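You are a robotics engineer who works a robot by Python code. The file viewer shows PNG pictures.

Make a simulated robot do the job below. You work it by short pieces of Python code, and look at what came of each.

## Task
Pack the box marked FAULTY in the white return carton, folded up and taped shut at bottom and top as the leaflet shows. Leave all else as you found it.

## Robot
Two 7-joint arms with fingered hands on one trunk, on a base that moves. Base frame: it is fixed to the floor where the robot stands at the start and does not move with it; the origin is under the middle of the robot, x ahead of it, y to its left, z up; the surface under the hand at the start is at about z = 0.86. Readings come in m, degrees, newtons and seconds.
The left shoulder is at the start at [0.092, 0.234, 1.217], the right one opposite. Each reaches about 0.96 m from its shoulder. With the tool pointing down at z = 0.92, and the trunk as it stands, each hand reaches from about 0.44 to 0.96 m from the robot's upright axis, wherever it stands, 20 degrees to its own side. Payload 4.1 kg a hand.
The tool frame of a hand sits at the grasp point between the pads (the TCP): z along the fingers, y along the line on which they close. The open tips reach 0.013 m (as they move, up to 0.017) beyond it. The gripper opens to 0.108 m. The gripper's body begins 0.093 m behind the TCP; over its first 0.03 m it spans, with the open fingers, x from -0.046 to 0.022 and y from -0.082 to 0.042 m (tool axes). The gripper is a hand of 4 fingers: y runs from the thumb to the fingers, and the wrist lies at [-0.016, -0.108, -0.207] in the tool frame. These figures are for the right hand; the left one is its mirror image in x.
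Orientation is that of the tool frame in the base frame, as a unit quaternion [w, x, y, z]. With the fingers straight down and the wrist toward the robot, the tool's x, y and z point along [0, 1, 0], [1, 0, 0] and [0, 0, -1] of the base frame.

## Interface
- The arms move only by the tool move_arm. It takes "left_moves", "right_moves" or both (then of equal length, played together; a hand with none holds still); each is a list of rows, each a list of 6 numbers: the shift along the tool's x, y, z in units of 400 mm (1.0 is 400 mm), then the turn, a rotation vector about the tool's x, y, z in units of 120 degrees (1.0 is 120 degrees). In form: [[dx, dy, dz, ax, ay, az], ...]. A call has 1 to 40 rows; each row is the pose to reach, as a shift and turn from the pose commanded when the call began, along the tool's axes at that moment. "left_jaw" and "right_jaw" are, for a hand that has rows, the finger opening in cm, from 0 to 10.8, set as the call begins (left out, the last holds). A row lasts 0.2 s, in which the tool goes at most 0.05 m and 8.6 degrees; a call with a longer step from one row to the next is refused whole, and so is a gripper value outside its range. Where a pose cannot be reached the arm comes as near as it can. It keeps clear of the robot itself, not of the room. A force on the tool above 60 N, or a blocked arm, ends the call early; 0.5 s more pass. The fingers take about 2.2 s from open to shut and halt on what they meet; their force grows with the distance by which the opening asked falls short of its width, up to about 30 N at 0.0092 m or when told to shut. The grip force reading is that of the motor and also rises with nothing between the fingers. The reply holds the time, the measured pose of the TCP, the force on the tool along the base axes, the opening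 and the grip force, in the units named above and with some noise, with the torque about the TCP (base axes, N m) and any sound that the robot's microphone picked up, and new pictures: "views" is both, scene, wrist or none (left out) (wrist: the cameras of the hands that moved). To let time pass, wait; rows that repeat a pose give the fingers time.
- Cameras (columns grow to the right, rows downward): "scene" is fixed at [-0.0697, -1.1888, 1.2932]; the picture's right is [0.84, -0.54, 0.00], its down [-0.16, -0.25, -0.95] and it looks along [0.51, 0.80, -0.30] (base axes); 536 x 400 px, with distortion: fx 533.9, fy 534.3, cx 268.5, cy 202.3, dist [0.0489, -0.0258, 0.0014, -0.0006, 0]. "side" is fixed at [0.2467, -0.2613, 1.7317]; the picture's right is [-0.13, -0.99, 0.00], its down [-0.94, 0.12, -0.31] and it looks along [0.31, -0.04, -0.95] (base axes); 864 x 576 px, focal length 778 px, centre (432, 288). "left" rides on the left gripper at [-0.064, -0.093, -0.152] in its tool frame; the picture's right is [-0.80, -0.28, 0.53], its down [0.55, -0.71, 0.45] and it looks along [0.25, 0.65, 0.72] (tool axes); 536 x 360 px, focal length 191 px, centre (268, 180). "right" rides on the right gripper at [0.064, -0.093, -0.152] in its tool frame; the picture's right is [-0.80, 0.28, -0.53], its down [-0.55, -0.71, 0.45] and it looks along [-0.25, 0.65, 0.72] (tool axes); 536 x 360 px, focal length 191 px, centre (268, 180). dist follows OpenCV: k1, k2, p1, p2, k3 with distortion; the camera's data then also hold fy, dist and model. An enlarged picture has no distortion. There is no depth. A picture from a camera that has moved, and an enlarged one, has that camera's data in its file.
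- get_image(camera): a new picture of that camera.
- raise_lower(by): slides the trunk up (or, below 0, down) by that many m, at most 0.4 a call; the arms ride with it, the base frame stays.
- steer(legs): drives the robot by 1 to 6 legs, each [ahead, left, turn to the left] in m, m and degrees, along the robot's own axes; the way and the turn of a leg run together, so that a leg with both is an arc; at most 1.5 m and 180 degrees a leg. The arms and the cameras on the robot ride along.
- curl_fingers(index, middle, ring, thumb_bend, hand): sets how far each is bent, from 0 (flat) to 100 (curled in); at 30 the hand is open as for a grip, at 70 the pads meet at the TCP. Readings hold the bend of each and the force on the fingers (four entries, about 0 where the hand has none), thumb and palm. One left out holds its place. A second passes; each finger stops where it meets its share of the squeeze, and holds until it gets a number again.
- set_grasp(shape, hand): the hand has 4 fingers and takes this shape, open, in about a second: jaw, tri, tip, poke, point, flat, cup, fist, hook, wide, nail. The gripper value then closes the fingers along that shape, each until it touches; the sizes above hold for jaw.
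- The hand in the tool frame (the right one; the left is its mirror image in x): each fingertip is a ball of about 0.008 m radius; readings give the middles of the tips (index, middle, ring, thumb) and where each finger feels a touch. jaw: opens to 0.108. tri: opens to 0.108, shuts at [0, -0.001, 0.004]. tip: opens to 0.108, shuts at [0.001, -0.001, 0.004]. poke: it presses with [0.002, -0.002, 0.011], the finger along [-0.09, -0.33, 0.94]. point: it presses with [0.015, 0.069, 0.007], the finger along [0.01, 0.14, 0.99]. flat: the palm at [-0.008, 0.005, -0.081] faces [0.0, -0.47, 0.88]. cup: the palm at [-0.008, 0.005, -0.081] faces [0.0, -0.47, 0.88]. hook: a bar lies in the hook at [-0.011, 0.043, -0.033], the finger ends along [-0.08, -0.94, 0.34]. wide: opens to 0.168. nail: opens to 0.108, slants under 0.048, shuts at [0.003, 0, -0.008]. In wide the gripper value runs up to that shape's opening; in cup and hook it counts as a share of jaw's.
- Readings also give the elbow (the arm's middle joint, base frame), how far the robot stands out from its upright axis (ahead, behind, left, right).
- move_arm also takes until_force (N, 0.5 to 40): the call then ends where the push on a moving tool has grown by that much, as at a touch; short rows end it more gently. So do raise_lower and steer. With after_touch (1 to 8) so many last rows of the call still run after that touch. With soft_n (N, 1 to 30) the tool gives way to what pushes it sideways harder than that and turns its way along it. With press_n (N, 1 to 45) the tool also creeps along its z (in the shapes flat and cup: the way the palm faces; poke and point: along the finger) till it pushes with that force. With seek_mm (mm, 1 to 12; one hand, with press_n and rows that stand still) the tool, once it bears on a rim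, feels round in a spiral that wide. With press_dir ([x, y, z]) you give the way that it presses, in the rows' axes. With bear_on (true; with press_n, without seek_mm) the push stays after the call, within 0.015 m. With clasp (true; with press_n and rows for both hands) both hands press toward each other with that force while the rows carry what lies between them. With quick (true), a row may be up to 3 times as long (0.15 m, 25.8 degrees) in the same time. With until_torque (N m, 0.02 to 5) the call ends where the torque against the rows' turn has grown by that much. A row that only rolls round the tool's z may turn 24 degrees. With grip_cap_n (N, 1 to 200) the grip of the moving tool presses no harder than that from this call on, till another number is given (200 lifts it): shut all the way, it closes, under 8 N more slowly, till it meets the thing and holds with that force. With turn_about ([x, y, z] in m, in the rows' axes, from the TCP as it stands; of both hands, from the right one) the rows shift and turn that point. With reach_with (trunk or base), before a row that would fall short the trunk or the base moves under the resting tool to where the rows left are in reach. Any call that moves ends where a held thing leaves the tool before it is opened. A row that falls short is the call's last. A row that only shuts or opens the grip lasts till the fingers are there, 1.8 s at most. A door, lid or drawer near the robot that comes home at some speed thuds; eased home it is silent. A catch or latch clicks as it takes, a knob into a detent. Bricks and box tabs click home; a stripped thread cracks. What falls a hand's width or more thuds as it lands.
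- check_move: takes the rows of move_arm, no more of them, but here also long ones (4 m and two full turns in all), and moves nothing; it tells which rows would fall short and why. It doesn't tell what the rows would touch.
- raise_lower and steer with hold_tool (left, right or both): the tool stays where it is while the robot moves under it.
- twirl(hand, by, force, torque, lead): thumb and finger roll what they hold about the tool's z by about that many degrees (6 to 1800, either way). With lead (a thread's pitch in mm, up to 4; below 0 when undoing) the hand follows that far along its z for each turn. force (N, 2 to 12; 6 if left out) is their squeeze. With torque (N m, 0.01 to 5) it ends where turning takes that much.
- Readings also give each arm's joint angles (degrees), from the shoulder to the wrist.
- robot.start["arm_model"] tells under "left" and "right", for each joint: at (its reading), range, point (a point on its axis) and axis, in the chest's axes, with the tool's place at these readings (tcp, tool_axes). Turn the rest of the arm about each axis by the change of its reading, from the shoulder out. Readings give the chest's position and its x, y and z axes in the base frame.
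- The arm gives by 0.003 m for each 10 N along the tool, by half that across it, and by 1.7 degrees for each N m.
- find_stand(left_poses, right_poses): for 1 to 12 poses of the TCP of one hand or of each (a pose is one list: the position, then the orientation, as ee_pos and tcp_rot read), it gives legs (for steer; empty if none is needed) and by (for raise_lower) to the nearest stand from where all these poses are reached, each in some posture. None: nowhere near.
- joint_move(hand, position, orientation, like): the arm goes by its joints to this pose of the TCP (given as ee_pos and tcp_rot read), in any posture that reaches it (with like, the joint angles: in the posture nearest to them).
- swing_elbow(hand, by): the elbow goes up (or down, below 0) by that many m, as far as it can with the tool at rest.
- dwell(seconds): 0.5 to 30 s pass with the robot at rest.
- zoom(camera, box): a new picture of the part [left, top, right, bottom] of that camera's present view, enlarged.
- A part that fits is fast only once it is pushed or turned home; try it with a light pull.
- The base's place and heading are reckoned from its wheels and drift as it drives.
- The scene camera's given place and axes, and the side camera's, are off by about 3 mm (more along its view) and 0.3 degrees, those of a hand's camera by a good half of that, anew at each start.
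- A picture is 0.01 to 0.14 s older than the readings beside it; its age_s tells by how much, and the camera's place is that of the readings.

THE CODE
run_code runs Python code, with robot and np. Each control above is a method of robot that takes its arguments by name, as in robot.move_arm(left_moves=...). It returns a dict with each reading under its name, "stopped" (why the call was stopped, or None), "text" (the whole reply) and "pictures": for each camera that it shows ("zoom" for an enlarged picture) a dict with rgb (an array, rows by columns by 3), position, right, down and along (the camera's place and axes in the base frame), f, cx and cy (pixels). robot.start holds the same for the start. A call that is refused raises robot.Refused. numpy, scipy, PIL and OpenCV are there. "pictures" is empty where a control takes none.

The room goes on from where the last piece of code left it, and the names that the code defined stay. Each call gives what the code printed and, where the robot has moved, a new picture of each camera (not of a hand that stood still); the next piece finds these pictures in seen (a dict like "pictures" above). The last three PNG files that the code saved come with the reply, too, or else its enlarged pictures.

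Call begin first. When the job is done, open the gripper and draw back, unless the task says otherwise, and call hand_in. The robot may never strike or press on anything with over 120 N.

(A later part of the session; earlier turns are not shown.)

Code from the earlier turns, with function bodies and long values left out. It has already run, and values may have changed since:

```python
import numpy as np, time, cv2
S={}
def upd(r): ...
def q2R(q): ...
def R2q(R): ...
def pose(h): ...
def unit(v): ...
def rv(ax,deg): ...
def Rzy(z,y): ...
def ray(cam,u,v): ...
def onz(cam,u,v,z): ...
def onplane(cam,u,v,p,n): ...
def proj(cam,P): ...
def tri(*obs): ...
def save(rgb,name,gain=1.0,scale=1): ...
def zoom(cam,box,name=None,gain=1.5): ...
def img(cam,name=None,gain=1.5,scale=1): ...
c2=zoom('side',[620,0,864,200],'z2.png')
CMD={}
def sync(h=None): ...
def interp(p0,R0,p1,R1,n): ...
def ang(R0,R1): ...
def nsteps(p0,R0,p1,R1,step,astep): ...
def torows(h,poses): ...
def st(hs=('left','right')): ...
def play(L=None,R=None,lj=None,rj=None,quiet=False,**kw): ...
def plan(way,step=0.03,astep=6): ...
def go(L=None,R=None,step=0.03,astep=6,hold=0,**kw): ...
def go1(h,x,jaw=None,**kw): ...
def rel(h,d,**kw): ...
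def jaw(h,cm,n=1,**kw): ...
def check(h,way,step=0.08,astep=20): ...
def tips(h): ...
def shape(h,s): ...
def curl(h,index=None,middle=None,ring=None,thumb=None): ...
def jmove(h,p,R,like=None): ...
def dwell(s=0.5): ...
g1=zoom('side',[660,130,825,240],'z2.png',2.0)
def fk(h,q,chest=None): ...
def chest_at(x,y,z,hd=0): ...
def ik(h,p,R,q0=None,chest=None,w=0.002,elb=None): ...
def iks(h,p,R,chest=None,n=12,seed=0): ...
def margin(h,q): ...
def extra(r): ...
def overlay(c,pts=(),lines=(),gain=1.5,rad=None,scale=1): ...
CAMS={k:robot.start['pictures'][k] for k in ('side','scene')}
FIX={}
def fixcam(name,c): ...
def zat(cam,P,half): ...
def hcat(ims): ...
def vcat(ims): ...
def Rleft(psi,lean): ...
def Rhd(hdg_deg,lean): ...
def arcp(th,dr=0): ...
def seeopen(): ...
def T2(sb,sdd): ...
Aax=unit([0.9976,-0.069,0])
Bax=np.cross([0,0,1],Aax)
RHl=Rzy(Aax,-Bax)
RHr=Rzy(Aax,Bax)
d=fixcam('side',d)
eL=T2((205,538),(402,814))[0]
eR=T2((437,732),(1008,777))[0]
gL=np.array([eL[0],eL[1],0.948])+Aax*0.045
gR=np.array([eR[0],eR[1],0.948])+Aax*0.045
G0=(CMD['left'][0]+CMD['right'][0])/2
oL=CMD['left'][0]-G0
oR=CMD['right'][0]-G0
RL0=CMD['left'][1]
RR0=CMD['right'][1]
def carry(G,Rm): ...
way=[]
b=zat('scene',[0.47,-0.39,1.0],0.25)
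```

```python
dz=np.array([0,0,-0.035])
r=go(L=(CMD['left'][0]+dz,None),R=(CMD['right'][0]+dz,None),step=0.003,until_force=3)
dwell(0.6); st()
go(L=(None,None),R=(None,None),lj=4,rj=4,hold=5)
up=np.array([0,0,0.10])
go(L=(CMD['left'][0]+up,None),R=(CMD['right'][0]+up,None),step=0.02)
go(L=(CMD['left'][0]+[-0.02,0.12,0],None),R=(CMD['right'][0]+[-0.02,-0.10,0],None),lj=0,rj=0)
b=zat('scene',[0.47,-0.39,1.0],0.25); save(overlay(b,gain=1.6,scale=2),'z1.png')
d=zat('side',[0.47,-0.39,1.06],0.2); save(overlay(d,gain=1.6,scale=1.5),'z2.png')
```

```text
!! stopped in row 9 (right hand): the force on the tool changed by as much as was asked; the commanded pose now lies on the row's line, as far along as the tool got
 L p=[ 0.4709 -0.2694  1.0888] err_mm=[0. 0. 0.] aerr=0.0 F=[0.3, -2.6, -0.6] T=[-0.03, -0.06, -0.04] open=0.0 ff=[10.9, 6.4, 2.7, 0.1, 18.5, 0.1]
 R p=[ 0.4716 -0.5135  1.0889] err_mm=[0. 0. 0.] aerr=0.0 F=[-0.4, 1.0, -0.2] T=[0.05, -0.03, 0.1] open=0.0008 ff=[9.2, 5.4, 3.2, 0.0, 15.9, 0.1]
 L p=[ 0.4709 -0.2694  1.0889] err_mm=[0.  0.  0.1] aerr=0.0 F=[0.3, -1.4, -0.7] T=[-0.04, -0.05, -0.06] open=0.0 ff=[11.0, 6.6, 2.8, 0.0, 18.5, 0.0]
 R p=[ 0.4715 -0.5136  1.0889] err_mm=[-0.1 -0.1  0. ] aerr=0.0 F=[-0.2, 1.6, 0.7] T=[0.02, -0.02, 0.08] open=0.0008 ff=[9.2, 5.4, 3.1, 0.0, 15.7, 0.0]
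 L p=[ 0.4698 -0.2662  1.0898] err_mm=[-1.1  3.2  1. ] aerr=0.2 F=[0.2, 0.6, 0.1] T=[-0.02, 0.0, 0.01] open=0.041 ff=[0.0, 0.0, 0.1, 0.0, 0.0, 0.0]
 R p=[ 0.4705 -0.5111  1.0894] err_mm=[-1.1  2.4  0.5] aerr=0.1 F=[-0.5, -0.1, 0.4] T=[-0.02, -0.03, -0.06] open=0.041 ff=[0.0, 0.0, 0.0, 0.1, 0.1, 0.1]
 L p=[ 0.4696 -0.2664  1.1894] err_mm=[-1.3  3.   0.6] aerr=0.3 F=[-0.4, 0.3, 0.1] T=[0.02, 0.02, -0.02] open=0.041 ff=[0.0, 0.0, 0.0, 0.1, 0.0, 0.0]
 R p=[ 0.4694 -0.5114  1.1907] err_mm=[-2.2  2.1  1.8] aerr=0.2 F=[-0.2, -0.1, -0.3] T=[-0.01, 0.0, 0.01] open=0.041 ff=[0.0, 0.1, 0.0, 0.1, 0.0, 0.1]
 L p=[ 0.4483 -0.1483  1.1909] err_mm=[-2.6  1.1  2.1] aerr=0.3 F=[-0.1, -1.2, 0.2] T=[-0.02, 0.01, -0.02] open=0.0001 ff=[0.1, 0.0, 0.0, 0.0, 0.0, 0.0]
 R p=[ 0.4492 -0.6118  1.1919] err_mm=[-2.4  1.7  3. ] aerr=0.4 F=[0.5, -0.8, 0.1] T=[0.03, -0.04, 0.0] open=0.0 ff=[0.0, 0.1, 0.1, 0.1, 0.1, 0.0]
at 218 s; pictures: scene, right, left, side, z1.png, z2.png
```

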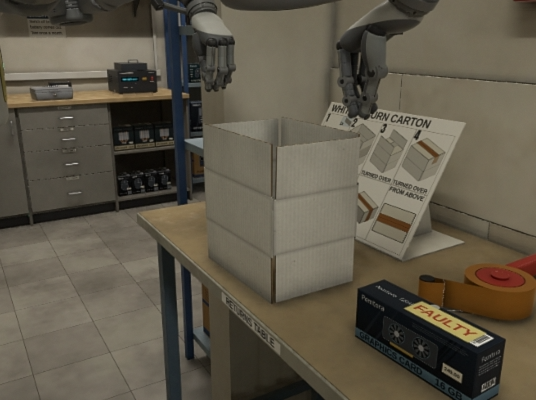

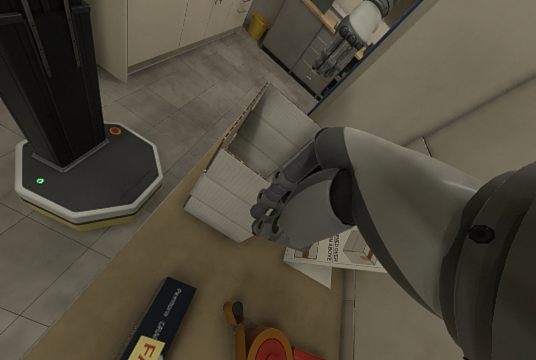

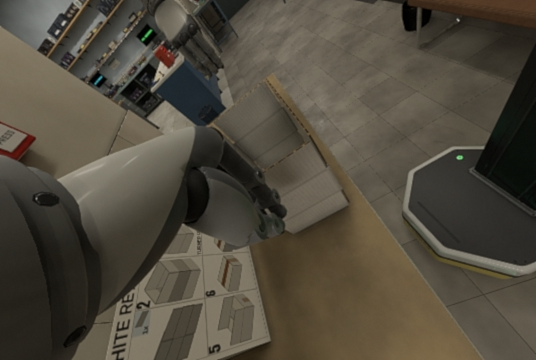

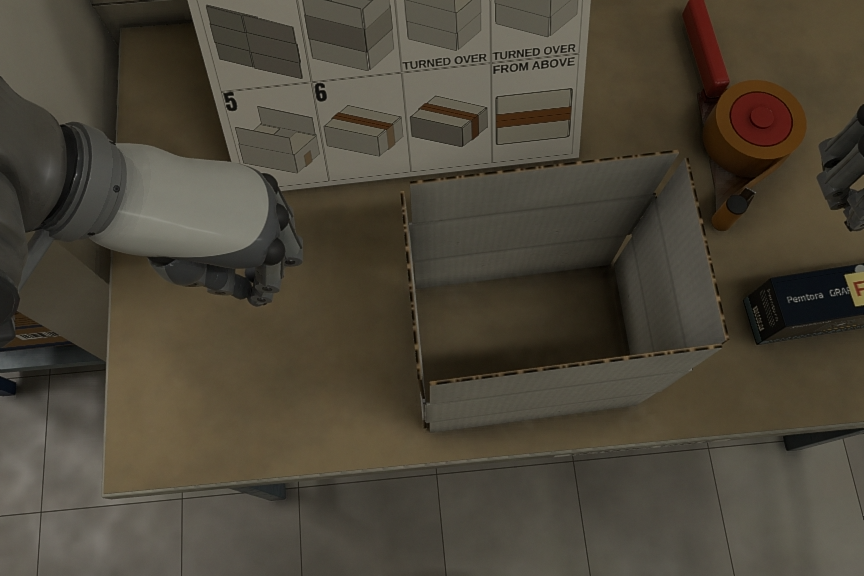

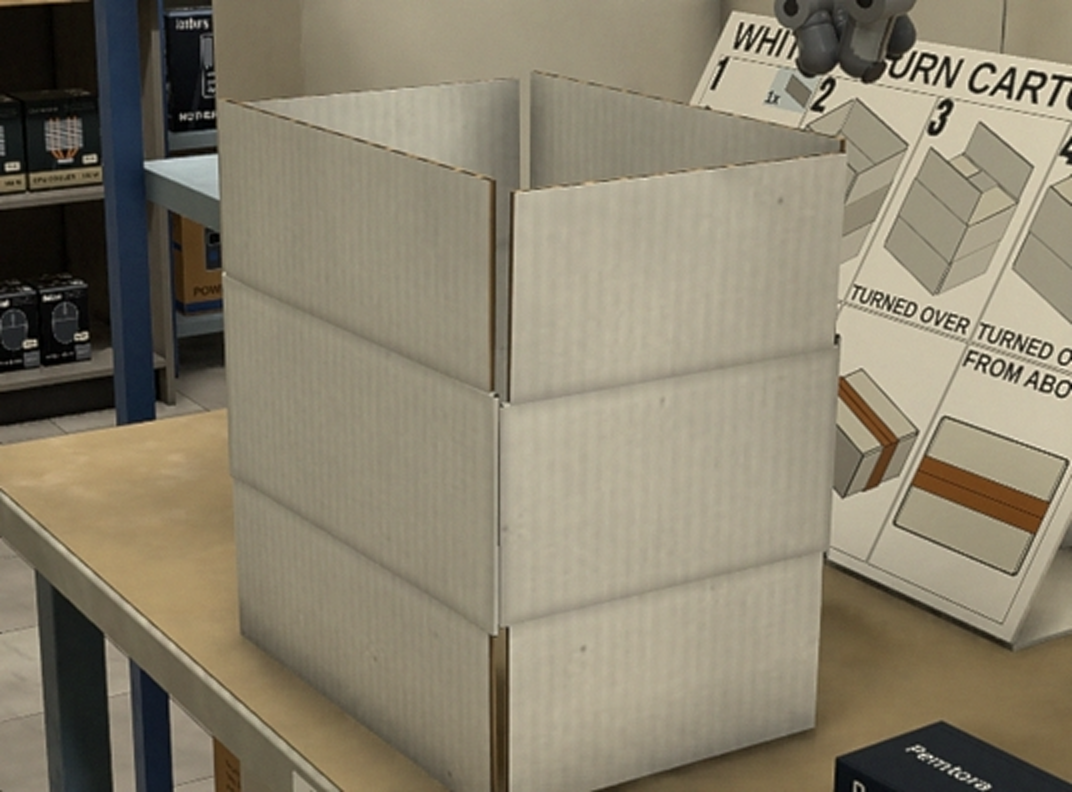

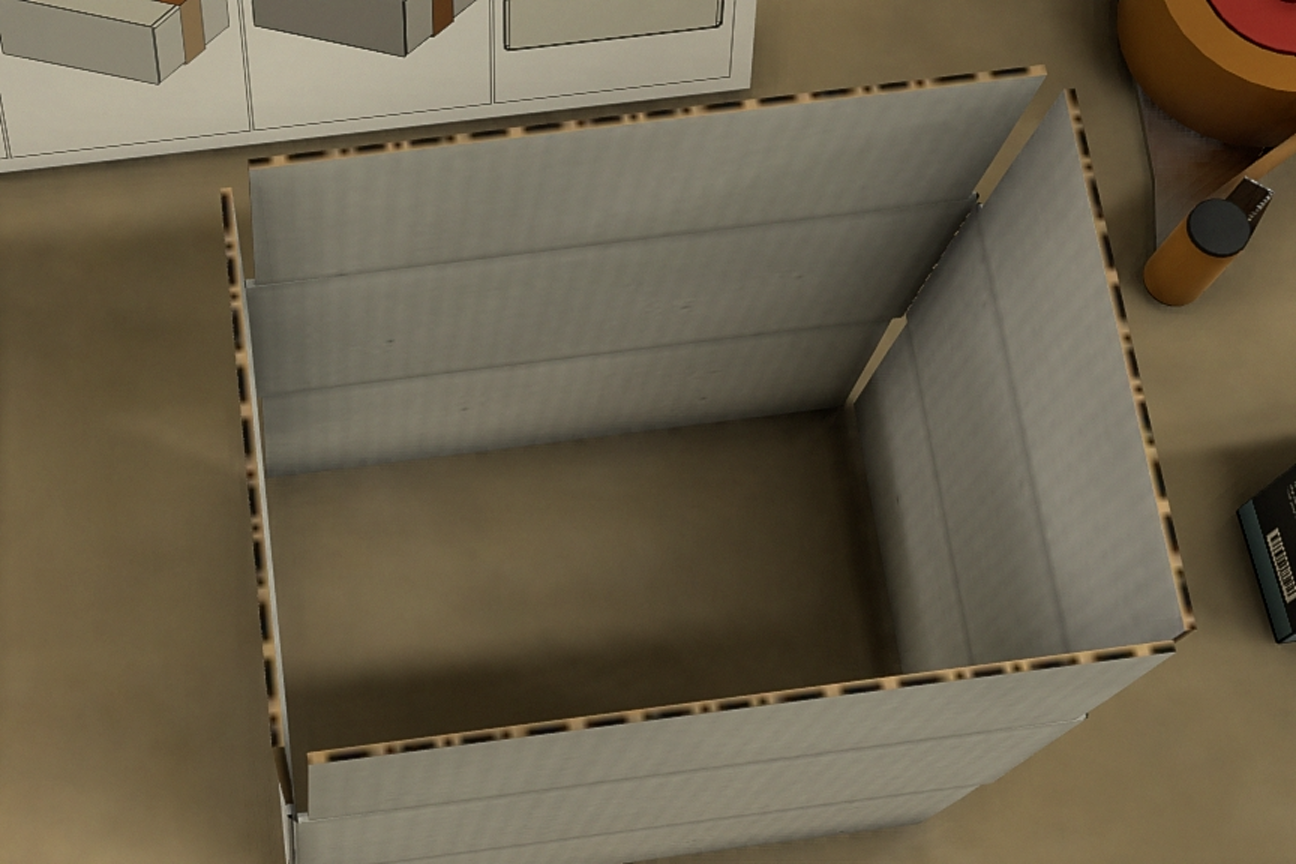

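```python
for nm,sb,sdd in [('near long L',(227,100),(309,758)),('near long R',(492,180),(1173,647)),('R short near',(514,193),(1190,628)),('R short far',(843,153),(1070,90)),('far long L',(532,71),(249,162)),('far long R',(843,141),(1044,69)),('L short far',(519,78),(226,189)),('wall near L top',(222,272),(299,819)),('wall near R top',(497,394),(1087,715)),('wall far R top',(838,338),(978,196))]:
    print(nm,*T2(sb,sdd))
print(onz(b,500/2,405/2,1.043), tips('left'),tips('right'))
print(S['left_fingertips'],S['left_joint angles'],S['right_joint angles'])
```

```text
near long L [ 0.3698 -0.2717  1.1324] [0.0012, 0.0012]
near long R [ 0.369  -0.5044  1.1329] [0.0008, 0.0008]
R short near [ 0.3743 -0.512   1.1286] [0.0007, 0.0007]
R short far [ 0.5368 -0.5176  1.1287] [0.0008, 0.0008]
far long L [ 0.5419 -0.2765  1.1334] [0.0001, 0.0001]
far long R [ 0.543  -0.5103  1.132 ] [0.0009, 0.0009]
L short far [ 0.5375 -0.2695  1.1289] [0.0009, 0.0009]
wall near L top [ 0.3673 -0.2678  1.0487] [0.0002, 0.0002]
wall near R top [ 0.3687 -0.5085  1.0478] [0.001, 0.001]
wall far R top [ 0.5422 -0.5143  1.0463] [0.0009, 0.0009]
[ 0.3716 -0.508   1.043 ] [[ 0.4395 -0.1516  1.1868]
 [ 0.4583 -0.1517  1.1867]
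 [ 0.4747 -0.1517  1.191 ]
 [ 0.4478 -0.1408  1.1865]] [[ 0.4401 -0.6075  1.1882]
 [ 0.4598 -0.6081  1.1879]
 [ 0.4771 -0.6085  1.1921]
 [ 0.4484 -0.6203  1.1884]]
[[-0.0088, 0.0033, 0.0041], [0.01, 0.0034, 0.0042], [0.0264, 0.0034, -0.0002], [-0.0005, -0.0075, 0.0044]] [67.9, 63.1, -53.8, 120.8, 105.1, -63.6, -21.2] [48.2, 80.0, -33.5, 108.2, 121.2, -78.5, -52.0]
at 218 s; pictures: none, as the robot has not moved
```

```python
Zu=np.array([0,0,1.])
def flap_pt(hinge,inw,a,r,off=0.0085):
    t=np.radians(a); return hinge+r*(np.sin(t)*inw+np.cos(t)*Zu)+off*(-np.cos(t)*inw+np.sin(t)*Zu)
TIPC=np.array([0,0.002,0.004])
def pushpose(hinge,inw,a,r,lean,off=0.0085):
    R=Rhd(np.degrees(np.arctan2(inw[1],inw[0])),lean)
    return (flap_pt(hinge,inw,a,r,off)-R@TIPC,R)
hL=np.array([0.4555,-0.269,1.044]); hR=np.array([0.4555,-0.5125,1.044]); iL=unit([-0.03,-1,0]); iR=-iL
seq=[(-5,35,0.025),(0,35,0.010),(15,33,0.0095),(30,28,0.0095),(45,20,0.009)]
go(L=[(pushpose(hL,iL,0,0.14,35,0.05))]+[pushpose(hL,iL,a,0.06,l,o) for a,l,o in seq[:1]],R=[(pushpose(hR,iR,0,0.14,35,0.05))]+[pushpose(hR,iR,a,0.06,l,o) for a,l,o in seq[:1]])
go(L=[pushpose(hL,iL,a,0.06,l,o) for a,l,o in seq[1:]],R=[pushpose(hR,iR,a,0.06,l,o) for a,l,o in seq[1:]],step=0.006,astep=3)
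print(S['left_joint angles'],S['right_joint angles'],S['left_elbow'],S['right_elbow'])
```

```text
L p=[ 0.4558 -0.234   1.1051] err_mm=[-0.7  0.9  1.4] aerr=0.3 F=[-0.7, 0.0, -0.4] T=[0.02, 0.01, -0.03] open=0.0001 ff=[0.1, 0.0, 0.1, 0.0, 0.0, 0.0]
 R p=[ 0.451  -0.5464  1.105 ] err_mm=[-3.5  0.2  1.3] aerr=0.3 F=[-0.6, -0.2, -0.6] T=[0.02, 0.0, -0.03] open=0.0 ff=[0.0, 0.1, 0.1, 0.0, 0.0, 0.0]
 L p=[ 0.4535 -0.2996  1.0981] err_mm=[-1.   2.2  2.2] aerr=0.2 F=[-0.2, 3.4, 3.2] T=[0.03, 0.0, -0.04] open=0.0001 ff=[0.1, 0.0, 0.0, 0.0, 0.0, 0.0]
 R p=[ 0.455  -0.4788  1.0987] err_mm=[-1.5  0.9  2.8] aerr=0.4 F=[-0.3, -4.2, 1.6] T=[-0.03, 0.03, 0.02] open=0.0 ff=[0.0, 0.0, 0.1, 0.1, 0.1, 0.0]
[58.8, 46.1, -60.4, 114.3, 94.5, -41.1, -25.1] [40.1, 68.4, -38.4, 111.2, 121.2, -56.1, -55.3] [0.2947, 0.1718, 1.259] [0.1693, -0.832, 1.2801]
at 224 s; pictures: scene, right, left, side
```

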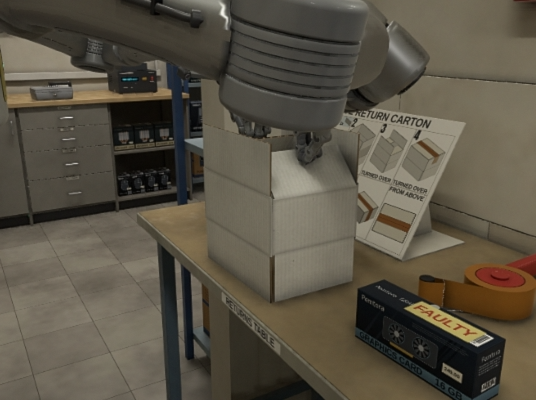

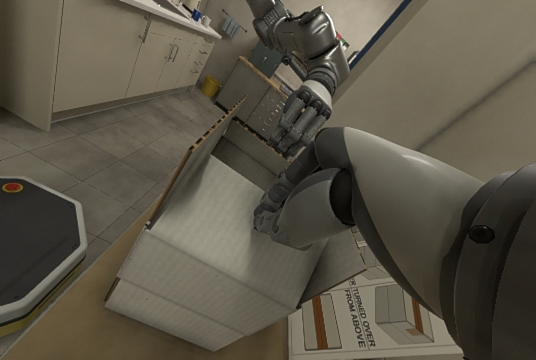

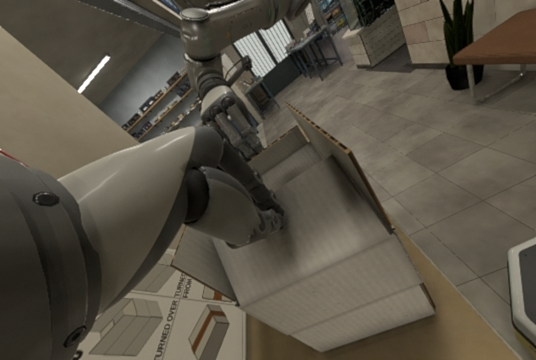

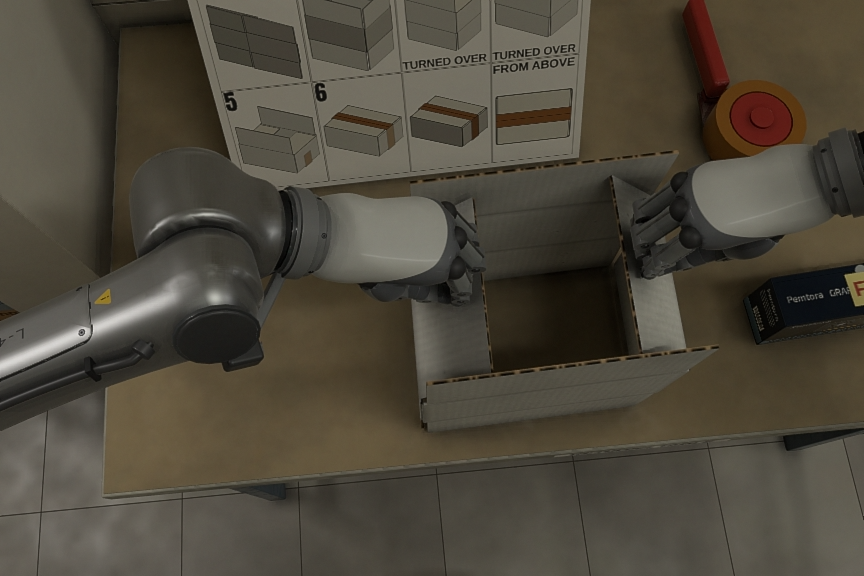

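```python
for a,l in ((60,12),(75,5),(90,0),(102,0),(112,0)):
    go(L=pushpose(hL,iL,a,0.062,l,0.009),R=pushpose(hR,iR,a,0.062,l,0.009),step=0.005,astep=3,hold=2)
b1=zat('right',[0.455,-0.46,1.04],0.1)
for a,l in ((100,0),(90,0),(78,0),(60,0)):
    go(L=pushpose(hL,iL,a,0.062,l,0.009),R=pushpose(hR,iR,a,0.062,l,0.009),step=0.005,astep=3,hold=2)
b=zat('scene',[0.455,-0.48,1.05],0.12)
save(hcat([overlay(b1,gain=1.6,scale=1.5),overlay(b,gain=1.6,scale=1.5)]),'z1.png')
```

```text
L p=[ 0.4527 -0.313   1.0883] err_mm=[-1.4  2.4  2. ] aerr=0.6 F=[-0.4, 2.9, 2.4] T=[0.01, 0.0, 0.01] open=0.0001 ff=[0.0, 0.0, 0.1, 0.0, 0.1, 0.1]
 R p=[ 0.455  -0.4664  1.0896] err_mm=[-1.9 -0.3  3.3] aerr=0.5 F=[0.0, -2.7, 2.1] T=[0.0, 0.0, 0.05] open=0.0 ff=[0.0, 0.0, 0.0, 0.0, 0.0, 0.0]
 L p=[ 0.4531 -0.3219  1.0764] err_mm=[-0.7  2.3  3.8] aerr=0.3 F=[-0.8, 3.0, 4.9] T=[-0.04, 0.08, -0.03] open=0.0001 ff=[0.1, 0.0, 0.0, 0.0, 0.0, 0.0]
 R p=[ 0.4552 -0.4553  1.0765] err_mm=[-2.   2.   3.9] aerr=0.5 F=[0.6, -1.9, 2.7] T=[0.04, 0.04, 0.03] open=0.0 ff=[0.0, 0.0, 0.0, 0.0, 0.1, 0.1]
 L p=[ 0.454  -0.3269  1.0596] err_mm=[0.3 2.1 2.6] aerr=0.1 F=[-0.1, 1.3, 2.4] T=[-0.02, 0.02, 0.02] open=0.0001 ff=[0.0, 0.1, 0.1, 0.0, 0.1, 0.0]
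 R p=[ 0.4558 -0.4517  1.0601] err_mm=[-1.5  0.8  3.1] aerr=0.5 F=[-0.2, -1.4, 2.0] T=[0.01, 0.07, -0.02] open=0.0 ff=[0.1, 0.1, 0.1, 0.0, 0.0, 0.0]
 L p=[ 0.4528 -0.3275  1.0464] err_mm=[-0.9  2.   2.5] aerr=0.1 F=[-0.2, 1.0, 3.7] T=[-0.01, 0.05, -0.01] open=0.0001 ff=[0.0, 0.1, 0.0, 0.0, 0.1, 0.0]
 R p=[ 0.4558 -0.4521  1.0493] err_mm=[-1.5 -0.1  5.4] aerr=0.6 F=[0.2, -0.2, 3.8] T=[-0.04, 0.02, -0.04] open=0.0 ff=[0.0, 0.0, 0.1, 0.1, 0.0, 0.1]
 L p=[ 0.4527 -0.3259  1.0365] err_mm=[-1.   1.9  3.4] aerr=0.2 F=[0.8, -1.5, 3.5] T=[-0.01, 0.02, 0.0] open=0.0001 ff=[0.1, 0.0, 0.0, 0.1, 0.0, 0.1]
 R p=[ 0.4555 -0.4527  1.0371] err_mm=[-1.8  1.   4. ] aerr=0.6 F=[0.2, 0.2, 4.0] T=[-0.04, -0.02, 0.01] open=0.0 ff=[0.0, 0.1, 0.1, 0.0, 0.1, 0.0]
 L p=[ 0.4515 -0.3279  1.0481] err_mm=[-2.2  1.7  2. ] aerr=0.2 F=[-0.6, -0.4, 1.5] T=[-0.02, -0.01, -0.02] open=0.0001 ff=[0.0, 0.0, 0.0, 0.0, 0.0, 0.1]
 R p=[ 0.4564 -0.4515  1.0485] err_mm=[-0.9  0.4  2.4] aerr=0.6 F=[-0.2, 0.7, 1.5] T=[0.0, 0.02, 0.0] open=0.0 ff=[0.0, 0.0, 0.1, 0.0, 0.1, 0.0]
 L p=[ 0.4512 -0.327   1.0579] err_mm=[-2.5  2.   0.9] aerr=0.2 F=[0.2, 0.1, 0.5] T=[0.0, 0.0, -0.01] open=0.0001 ff=[0.0, 0.0, 0.0, 0.0, 0.0, 0.0]
 R p=[ 0.4551 -0.4512  1.0588] err_mm=[-2.2  1.3  1.8] aerr=0.6 F=[0.4, 1.0, 1.7] T=[0.0, -0.01, 0.02] open=0.0 ff=[0.0, 0.0, 0.1, 0.1, 0.0, 0.0]
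 L p=[ 0.4519 -0.3248  1.0702] err_mm=[-1.9  0.9  0.5] aerr=0.1 F=[0.1, 0.8, 1.0] T=[0.01, 0.02, -0.01] open=0.0001 ff=[0.0, 0.0, 0.0, 0.1, 0.1, 0.0]
 R p=[ 0.4538 -0.4548  1.0697] err_mm=[-3.4  1.   0. ] aerr=0.5 F=[0.2, -0.2, 0.5] T=[-0.02, -0.03, 0.0] open=0.0 ff=[0.0, 0.0, 0.0, 0.1, 0.1, 0.1]
 L p=[ 0.4529 -0.314   1.0891] err_mm=[-1.2  2.2  2.3] aerr=0.1 F=[-0.4, -0.3, 0.4] T=[0.02, 0.04, 0.02] open=0.0001 ff=[0.0, 0.0, 0.1, 0.1, 0.0, 0.1]
 R p=[ 0.4562 -0.4646  1.0867] err_mm=[-0.7  0.7 -0.1] aerr=0.5 F=[0.7, 0.0, 0.1] T=[0.03, 0.01, 0.01] open=0.0 ff=[0.0, 0.0, 0.0, 0.1, 0.0, 0.0]
at 239 s; pictures: scene, right, left, side, z1.png
```

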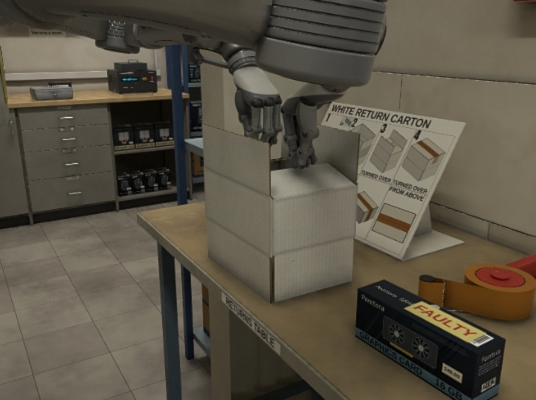

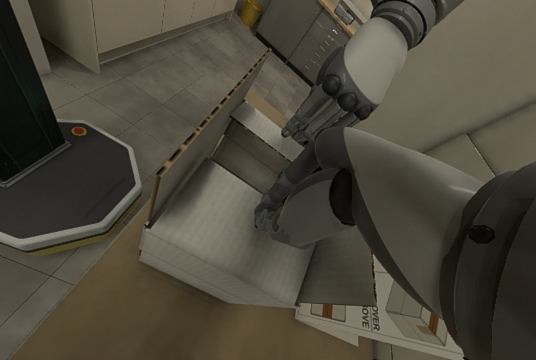

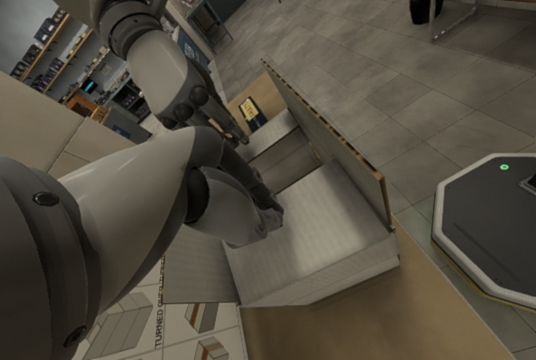

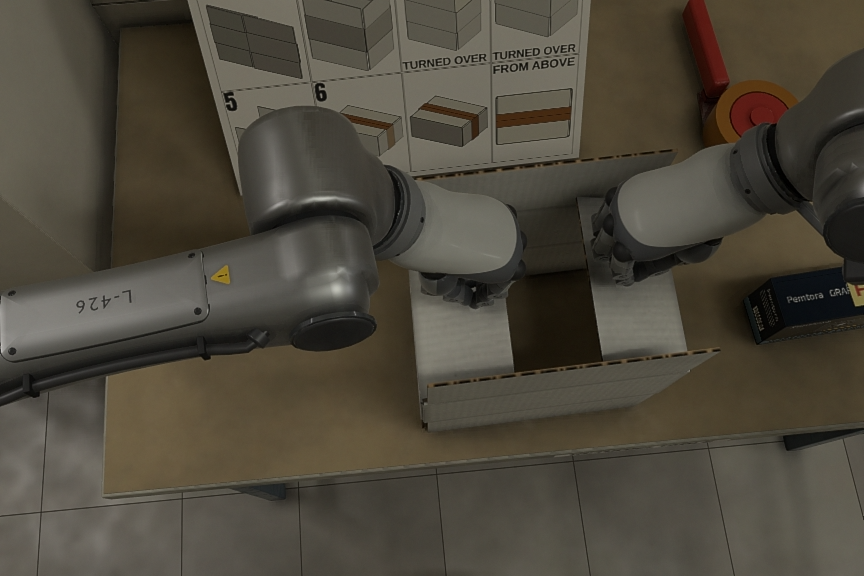

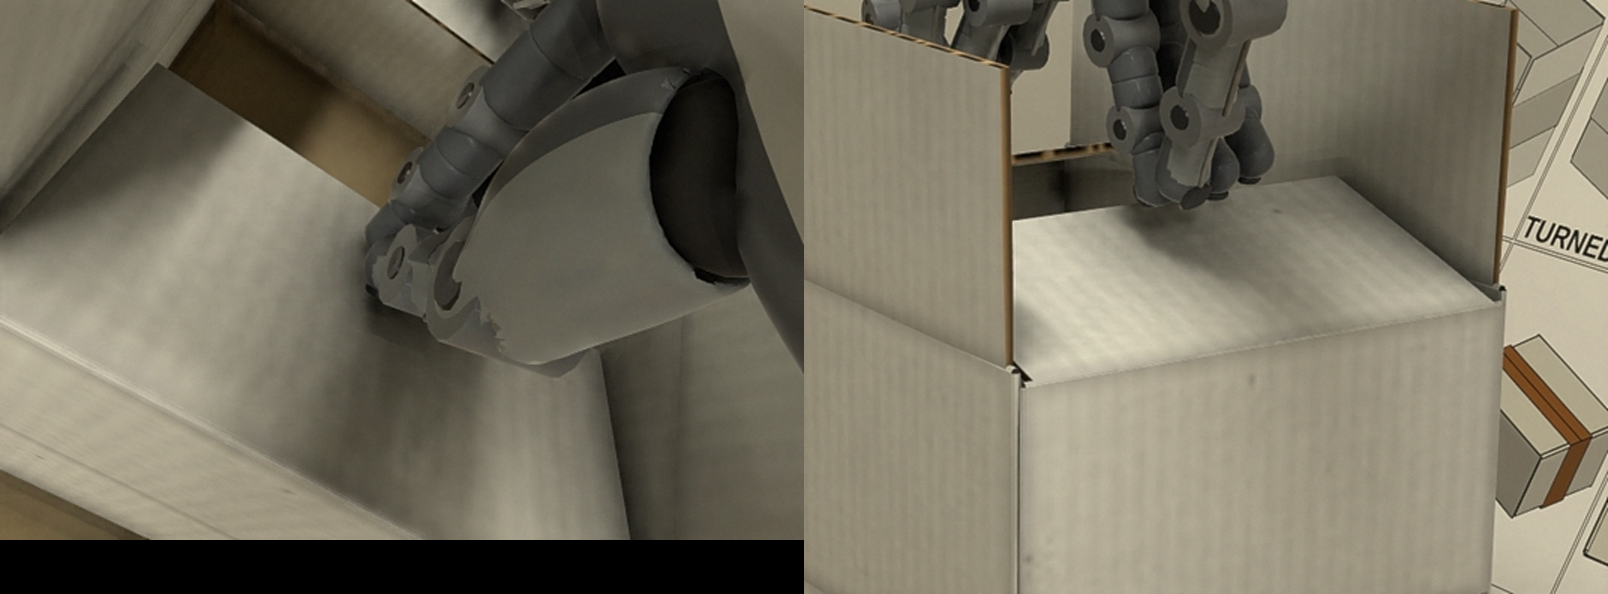

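```python
sd=fixcam('side',seen['side'])
p,e=tri((b,(1337-804)/1.5,177/1.5),(sd,579,198)); print(p,e, np.degrees(np.arctan2(p[1]+0.515,p[2]-1.0455)))
for a,l in ((90,0),(105,0),(118,0),(126,0)):
    go(L=pushpose(hL,iL,a,0.062,l,0.009),R=pushpose(hR,iR,a,0.062,l,0.009),step=0.006,astep=3,hold=2)
for a,l in ((105,0),(90,0)):
    go(L=pushpose(hL,iL,a,0.062,l,0.009),R=pushpose(hR,iR,a,0.062,l,0.009),step=0.006,astep=3,hold=2)
go(L=[(CMD['left'][0]+[0,0,0.12],None),([0.44,-0.15,1.2],None)],R=[(CMD['right'][0]+[0,0,0.12],None),([0.44,-0.62,1.2],None)])
b=zat('scene',[0.455,-0.44,1.06],0.15); d=zat('side',[0.46,-0.39,1.06],0.18)
save(hcat([overlay(b,gain=1.6,scale=1.5),overlay(d,gain=1.6)]),'z1.png')
```

```text
[ 0.5389 -0.4344  1.067 ] [0.0011, 0.0011] 75.05836141397677
 L p=[ 0.4533 -0.3273  1.0585] err_mm=[-0.4  1.7  1.5] aerr=0.1 F=[-0.9, 0.5, 1.0] T=[-0.05, 0.0, -0.04] open=0.0001 ff=[0.1, 0.1, 0.0, 0.0, 0.1, 0.1]
 R p=[ 0.4561 -0.4523  1.0573] err_mm=[-1.2  0.2  0.3] aerr=0.5 F=[-0.4, -0.4, 1.2] T=[0.02, -0.01, -0.02] open=0.0 ff=[0.1, 0.0, 0.0, 0.1, 0.0, 0.1]
 L p=[ 0.4536 -0.3262  1.0419] err_mm=[-0.1  3.   1.3] aerr=0.2 F=[-0.3, -0.2, 2.7] T=[0.02, 0.0, 0.01] open=0.0001 ff=[0.1, 0.0, 0.0, 0.0, 0.0, 0.0]
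 R p=[ 0.4554 -0.452   1.0419] err_mm=[-1.9  0.3  1.3] aerr=0.5 F=[-1.0, 0.0, 2.6] T=[-0.03, 0.02, 0.0] open=0.0 ff=[0.0, 0.0, 0.1, 0.0, 0.0, 0.0]
 L p=[ 0.4523 -0.3245  1.0289] err_mm=[-1.5  1.4  2.1] aerr=0.2 F=[0.7, 0.2, 4.0] T=[-0.01, -0.02, 0.01] open=0.0001 ff=[0.0, 0.0, 0.1, 0.0, 0.1, 0.0]
 R p=[ 0.4554 -0.4552  1.0279] err_mm=[-1.8  0.4  1.1] aerr=0.6 F=[0.2, 0.6, 2.6] T=[-0.06, -0.01, -0.03] open=0.0 ff=[0.0, 0.1, 0.1, 0.1, 0.1, 0.0]
 L p=[ 0.4527 -0.3224  1.0212] err_mm=[-1.2  0.   2.4] aerr=0.3 F=[0.3, -1.3, 3.3] T=[0.03, -0.03, 0.0] open=0.0001 ff=[0.1, 0.0, 0.0, 0.0, 0.0, 0.0]
 R p=[ 0.4564 -0.4584  1.0204] err_mm=[-0.7  0.7  1.6] aerr=0.6 F=[-0.2, 0.7, 2.6] T=[-0.01, 0.03, -0.01] open=0.0 ff=[0.0, 0.0, 0.0, 0.0, 0.0, 0.0]
 L p=[ 0.4533 -0.3265  1.0396] err_mm=[-0.4  2.7 -1. ] aerr=0.2 F=[0.0, -1.1, 0.4] T=[0.01, -0.05, 0.01] open=0.0001 ff=[0.0, 0.0, 0.0, 0.0, 0.1, 0.0]
 R p=[ 0.4567 -0.4531  1.0417] err_mm=[-0.6 -0.8  1.1] aerr=0.5 F=[-0.6, 0.2, 0.7] T=[0.01, 0.0, 0.01] open=0.0 ff=[0.0, 0.0, 0.0, 0.1, 0.0, 0.0]
 L p=[ 0.453  -0.3271  1.0577] err_mm=[-0.7  1.9  0.7] aerr=0.2 F=[0.1, -0.5, -0.9] T=[0.01, 0.01, 0.03] open=0.0001 ff=[0.0, 0.0, 0.0, 0.0, 0.0, 0.0]
 R p=[ 0.4553 -0.4516  1.0581] err_mm=[-2.   0.9  1.1] aerr=0.6 F=[-0.1, -0.5, 0.0] T=[0.02, -0.04, 0.03] open=0.0 ff=[0.0, 0.1, 0.1, 0.1, 0.0, 0.0]
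 L p=[ 0.4375 -0.1487  1.1999] err_mm=[-2.5  1.3 -0.1] aerr=0.2 F=[0.2, 0.1, -0.2] T=[0.02, 0.02, -0.01] open=0.0001 ff=[0.1, 0.0, 0.1, 0.0, 0.1, 0.0]
 R p=[ 0.4358 -0.6201  1.2014] err_mm=[-4.2 -0.1  1.4] aerr=0.6 F=[0.7, 0.2, 0.6] T=[-0.02, -0.02, 0.0] open=0.0 ff=[0.0, 0.1, 0.0, 0.0, 0.0, 0.0]
at 253 s; pictures: scene, right, left, side, z1.png
```

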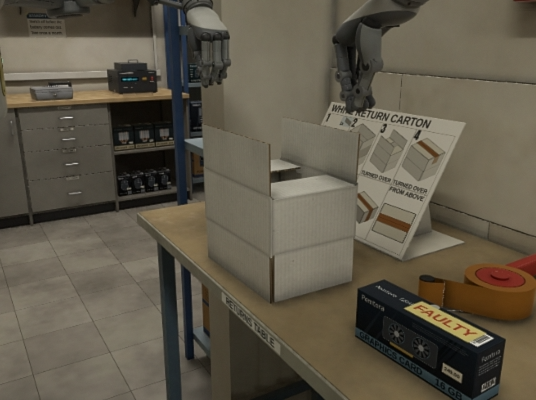

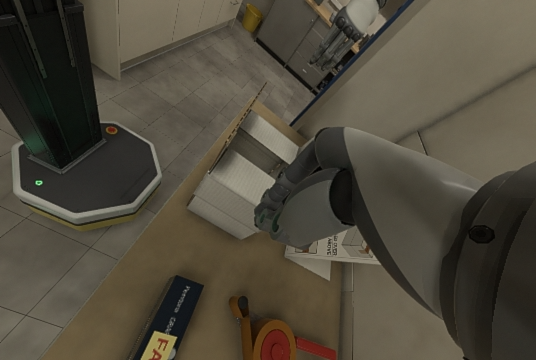

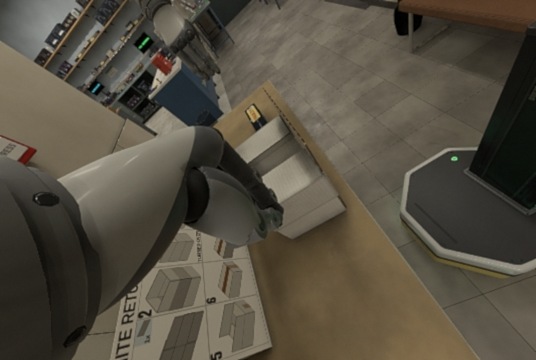

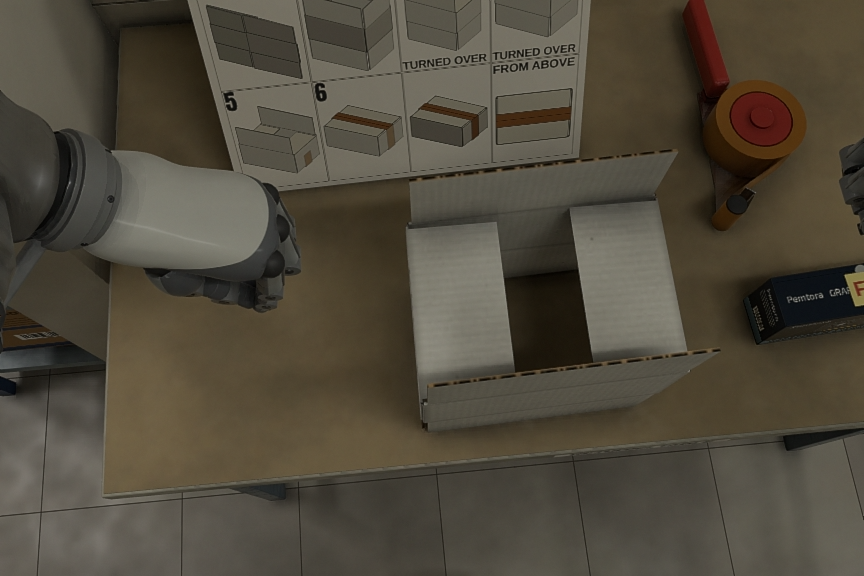

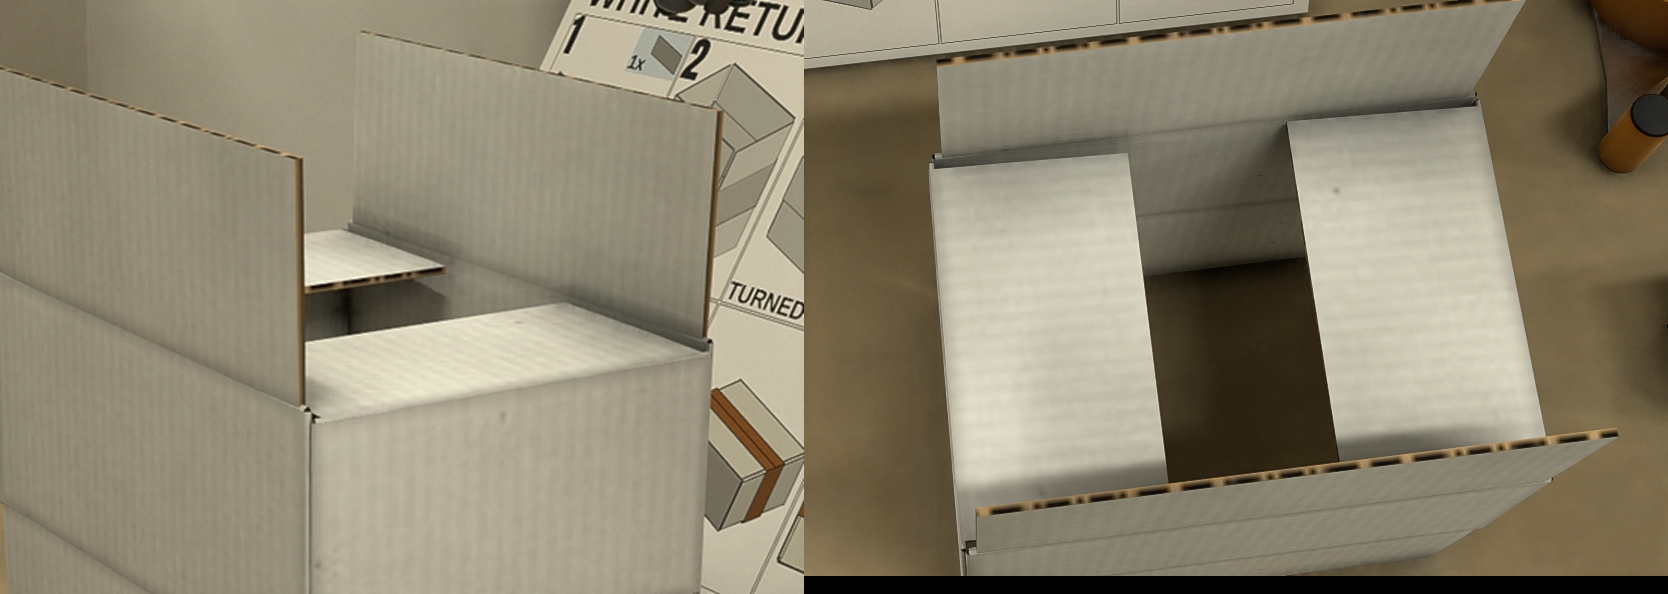

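```python
shape('right','jaw')
Rg=Rhd(-20,0)
jmove('right',[0.60,-0.70,1.10],Rg,like=[50,70,-70,90,-30,30,100])
print(S['right_joint angles'],S['right_elbow'])
go(R=([0.66,-0.70,1.02],Rg)); dwell(0.5)
gA=zat('right',[0.72,-0.68,0.89],0.14); gA2=zat('right',[0.80,-0.675,0.89],0.075); gA3=zat('right',[0.59,-0.665,0.89],0.06)
save(overlay(gA,gain=2,scale=1.6),'z1.png'); save(hcat([overlay(gA2,gain=2,scale=1.5),overlay(gA3,gain=2,scale=1.5)]),'z2.png')
print(S['right_joint angles'],S['right_elbow'])
```

```text
R p=[ 0.5997 -0.6991  1.1006] err_mm=[-0.3  0.9  0.6] aerr=0.2 F=[-0.6, 0.2, 0.6] T=[0.02, 0.0, -0.01] open=0.1052 ff=[0.0, 0.0, 0.0, 0.0, 0.0, 0.0]
[76.2, 78.0, -97.0, 104.9, 48.4, -50.4, 86.2] [0.2012, -0.8197, 1.4284]
 R p=[ 0.6582 -0.6992  1.0199] err_mm=[-1.8  0.8 -0.1] aerr=0.2 F=[-0.8, 0.9, 0.4] T=[-0.02, -0.03, 0.0] open=0.1052 ff=[0.0, 0.0, 0.0, 0.0, 0.0, 0.0]
[69.5, 65.0, -97.0, 85.7, 46.3, -42.6, 85.2] [0.2548, -0.7822, 1.3722]
at 258 s; pictures: scene, right, side, z1.png, z2.png
```

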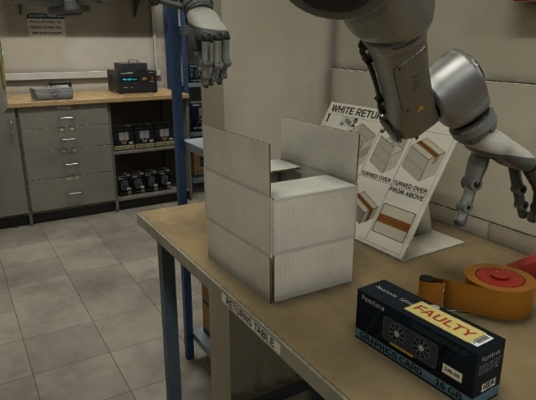

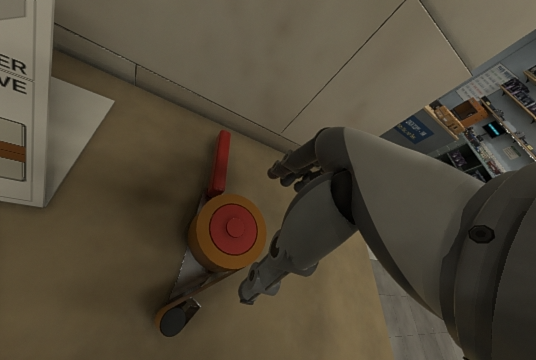

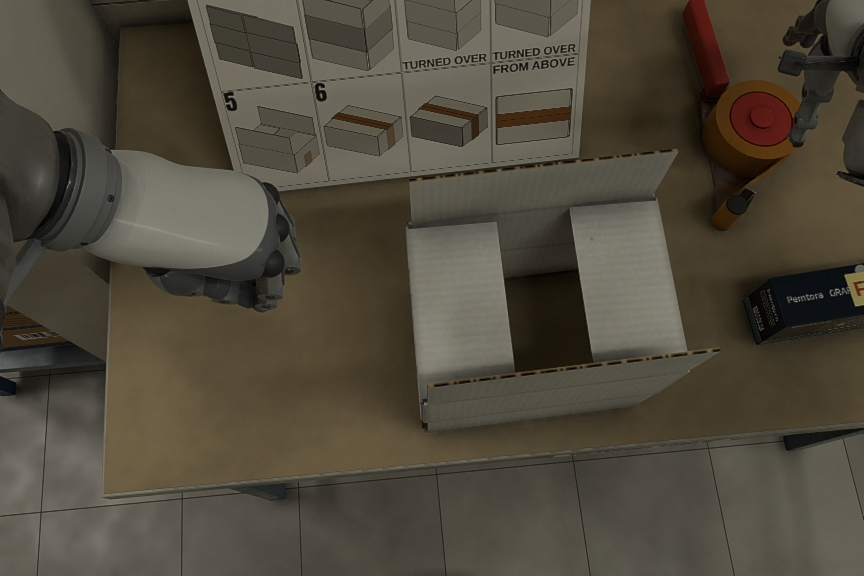

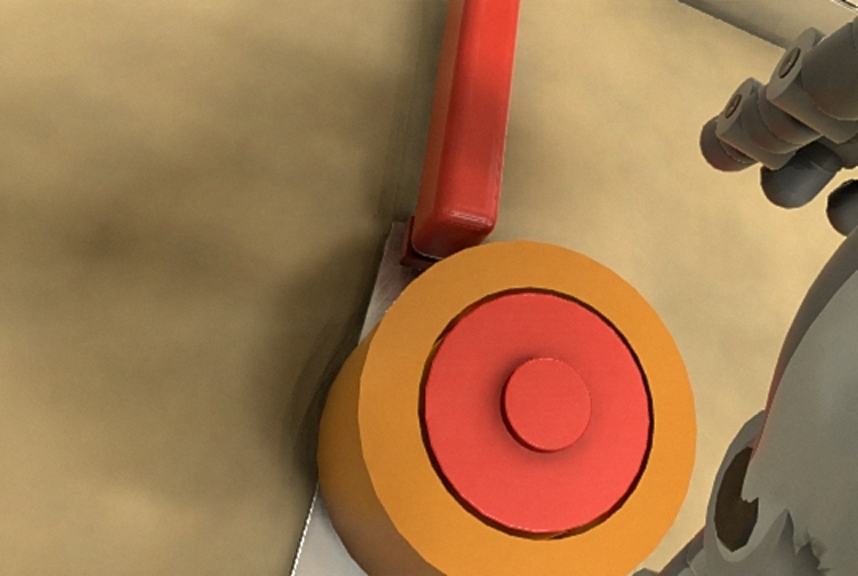

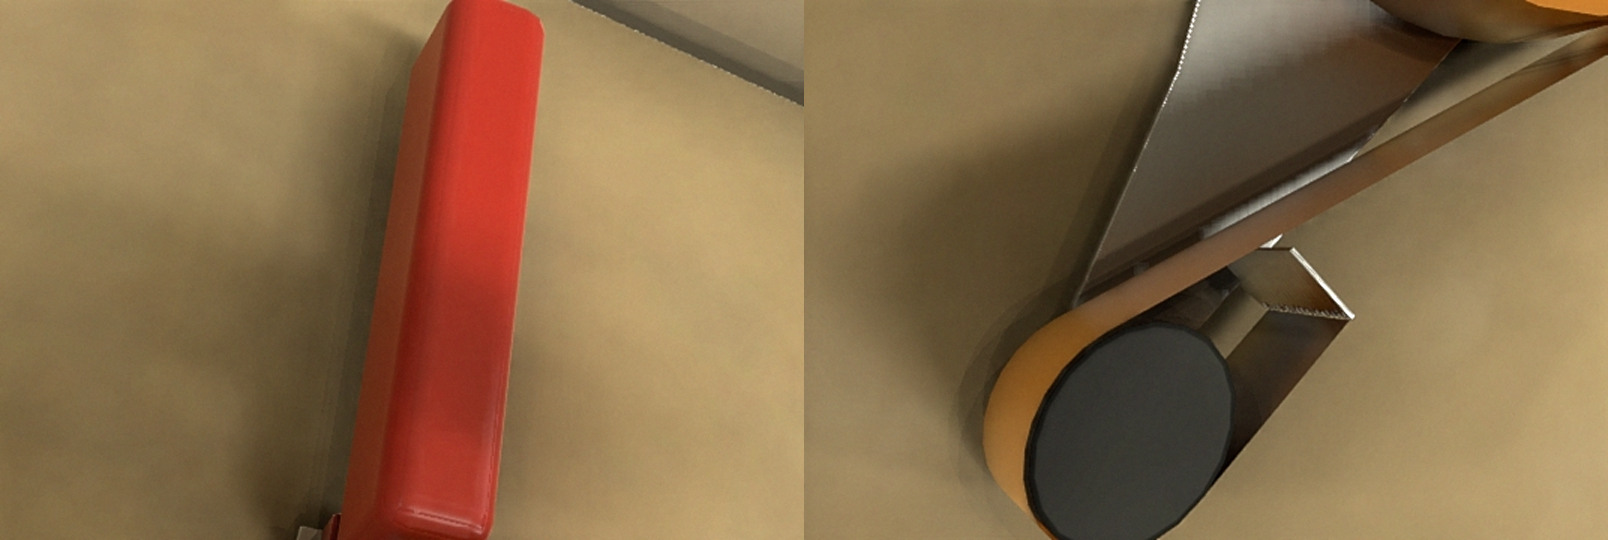

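```python
c2f=fixcam('side',c2); g1f=fixcam('side',g1)
for nm,a_,b_ in [('near top L',(c2f,436,243),(gA,445/1.6,218/1.6)),('near top R',(c2f,475,236),(gA,495/1.6,226/1.6)),('near bot L',(c2f,412,278),(gA,413/1.6,250/1.6)),('far bot L',(c2f,342,42),(gA2,411/1.5,70/1.5)),('far top L',(c2f,360,2),(gA2,450/1.5,8/1.5)),
  ('knob',(c2f,571,337),(gA,548/1.6,404/1.6)),('plate corner',(c2f,384,268),(gA,392/1.6,223/1.6)),('roller top',(g1f,401,390),(gA3,(1130-804)/1.5,433/1.5)),('blade tip',(g1f,502,328),(gA3,(1354-804)/1.5,317/1.5)),('blade base',(g1f,449,300),(gA3,(1293-804)/1.5,249/1.5))]:
    print(nm,*tri(a_,b_))
def circ(c,pts,z):
    P=np.array([onz(c,u,v,z) for u,v in pts])[:,:2]; A=np.c_[2*P,np.ones(len(P))]; s=np.linalg.lstsq(A,(P**2).sum(1),rcond=None)[0]; return s[:2],np.sqrt(s[2]+s[:2]@s[:2])
print('roll',circ(c2f,[(438,330),(560,231),(699,350),(575,457),(470,262),(660,433)],0.914))
print('roller',circ(g1f,[(346,385),(400,340),(457,392),(405,441)],0.914), 'bottom',onz(g1f,326,529,0.864))
shape('left','hook'); dwell(1); print(S['left_fingertips'],S['left_bend'],S['left_opening'])
ims=[]
for j in (10.8,6,3,0):
    jaw('left',j,n=6,quiet=True); print(j,S['left_fingertips'],S['left_bend'])
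    p,R=pose('left'); ims.append(overlay(zat('scene',p+R@[0,0.01,-0.06],0.11),gain=1.8))
save(vcat([hcat(ims[:2]),hcat(ims[2:])]),'z1.png',scale=1.3)
```

```text
near top L [ 0.7498 -0.6827  0.8829] [0.0005, 0.0005]
near top R [ 0.7527 -0.7017  0.8806] [0.0008, 0.0008]
near bot L [ 0.7462 -0.6788  0.8608] [0.0001, 0.0001]
far bot L [ 0.8634 -0.6705  0.8768] [0.0018, 0.0018]
far top L [ 0.8673 -0.6726  0.8971] [0.0005, 0.0005]
knob [ 0.6837 -0.7171  0.9057] [0.0009, 0.0009]
plate corner [ 0.758  -0.6712  0.8532] [0.0008, 0.0008]
roller top [ 0.5729 -0.654   0.9121] [0.0007, 0.0007]
blade tip [ 0.5849 -0.6807  0.9113] [0.001, 0.001]
blade base [ 0.5932 -0.6709  0.9109] [0.0009, 0.0009]
roll (array([ 0.6776, -0.71  ]), np.float64(0.05325101708969135))
roller (array([ 0.5724, -0.6525]), np.float64(0.012124520086238147)) bottom [ 0.5604 -0.6507  0.864 ]
[[-0.0088, 0.052, -0.014], [0.0112, 0.0406, -0.011], [0.0301, 0.0335, -0.017], [-0.0128, 0.0434, -0.0207]] [42.0, 52.0, 57.0, 76.0] 0.04
10.8 [[-0.0089, 0.0514, -0.0137], [0.0112, 0.0406, -0.011], [0.0301, 0.0335, -0.017], [-0.0128, 0.0434, -0.0207]] [42.0, 52.0, 57.0, 76.0]
6 [[-0.0044, 0.0442, -0.015], [0.0107, 0.0153, -0.0273], [0.0297, 0.011, -0.0342], [-0.0103, 0.04, -0.0179]] [49.0, 77.0, 78.0, 76.0]
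3 [[-0.0052, 0.0485, -0.0183], [0.0111, 0.0041, -0.0599], [0.0285, 0.0006, -0.0626], [-0.0124, 0.0432, -0.0205]] [46.0, 98.0, 96.0, 81.0]
0 [[-0.0048, 0.0489, -0.0184], [0.0109, -0.0022, -0.0732], [0.0285, -0.0058, -0.0815], [-0.0118, 0.0435, -0.0212]] [46.0, 100.0, 100.0, 82.0]
at 276 s; pictures: scene, left, side, z1.png
```

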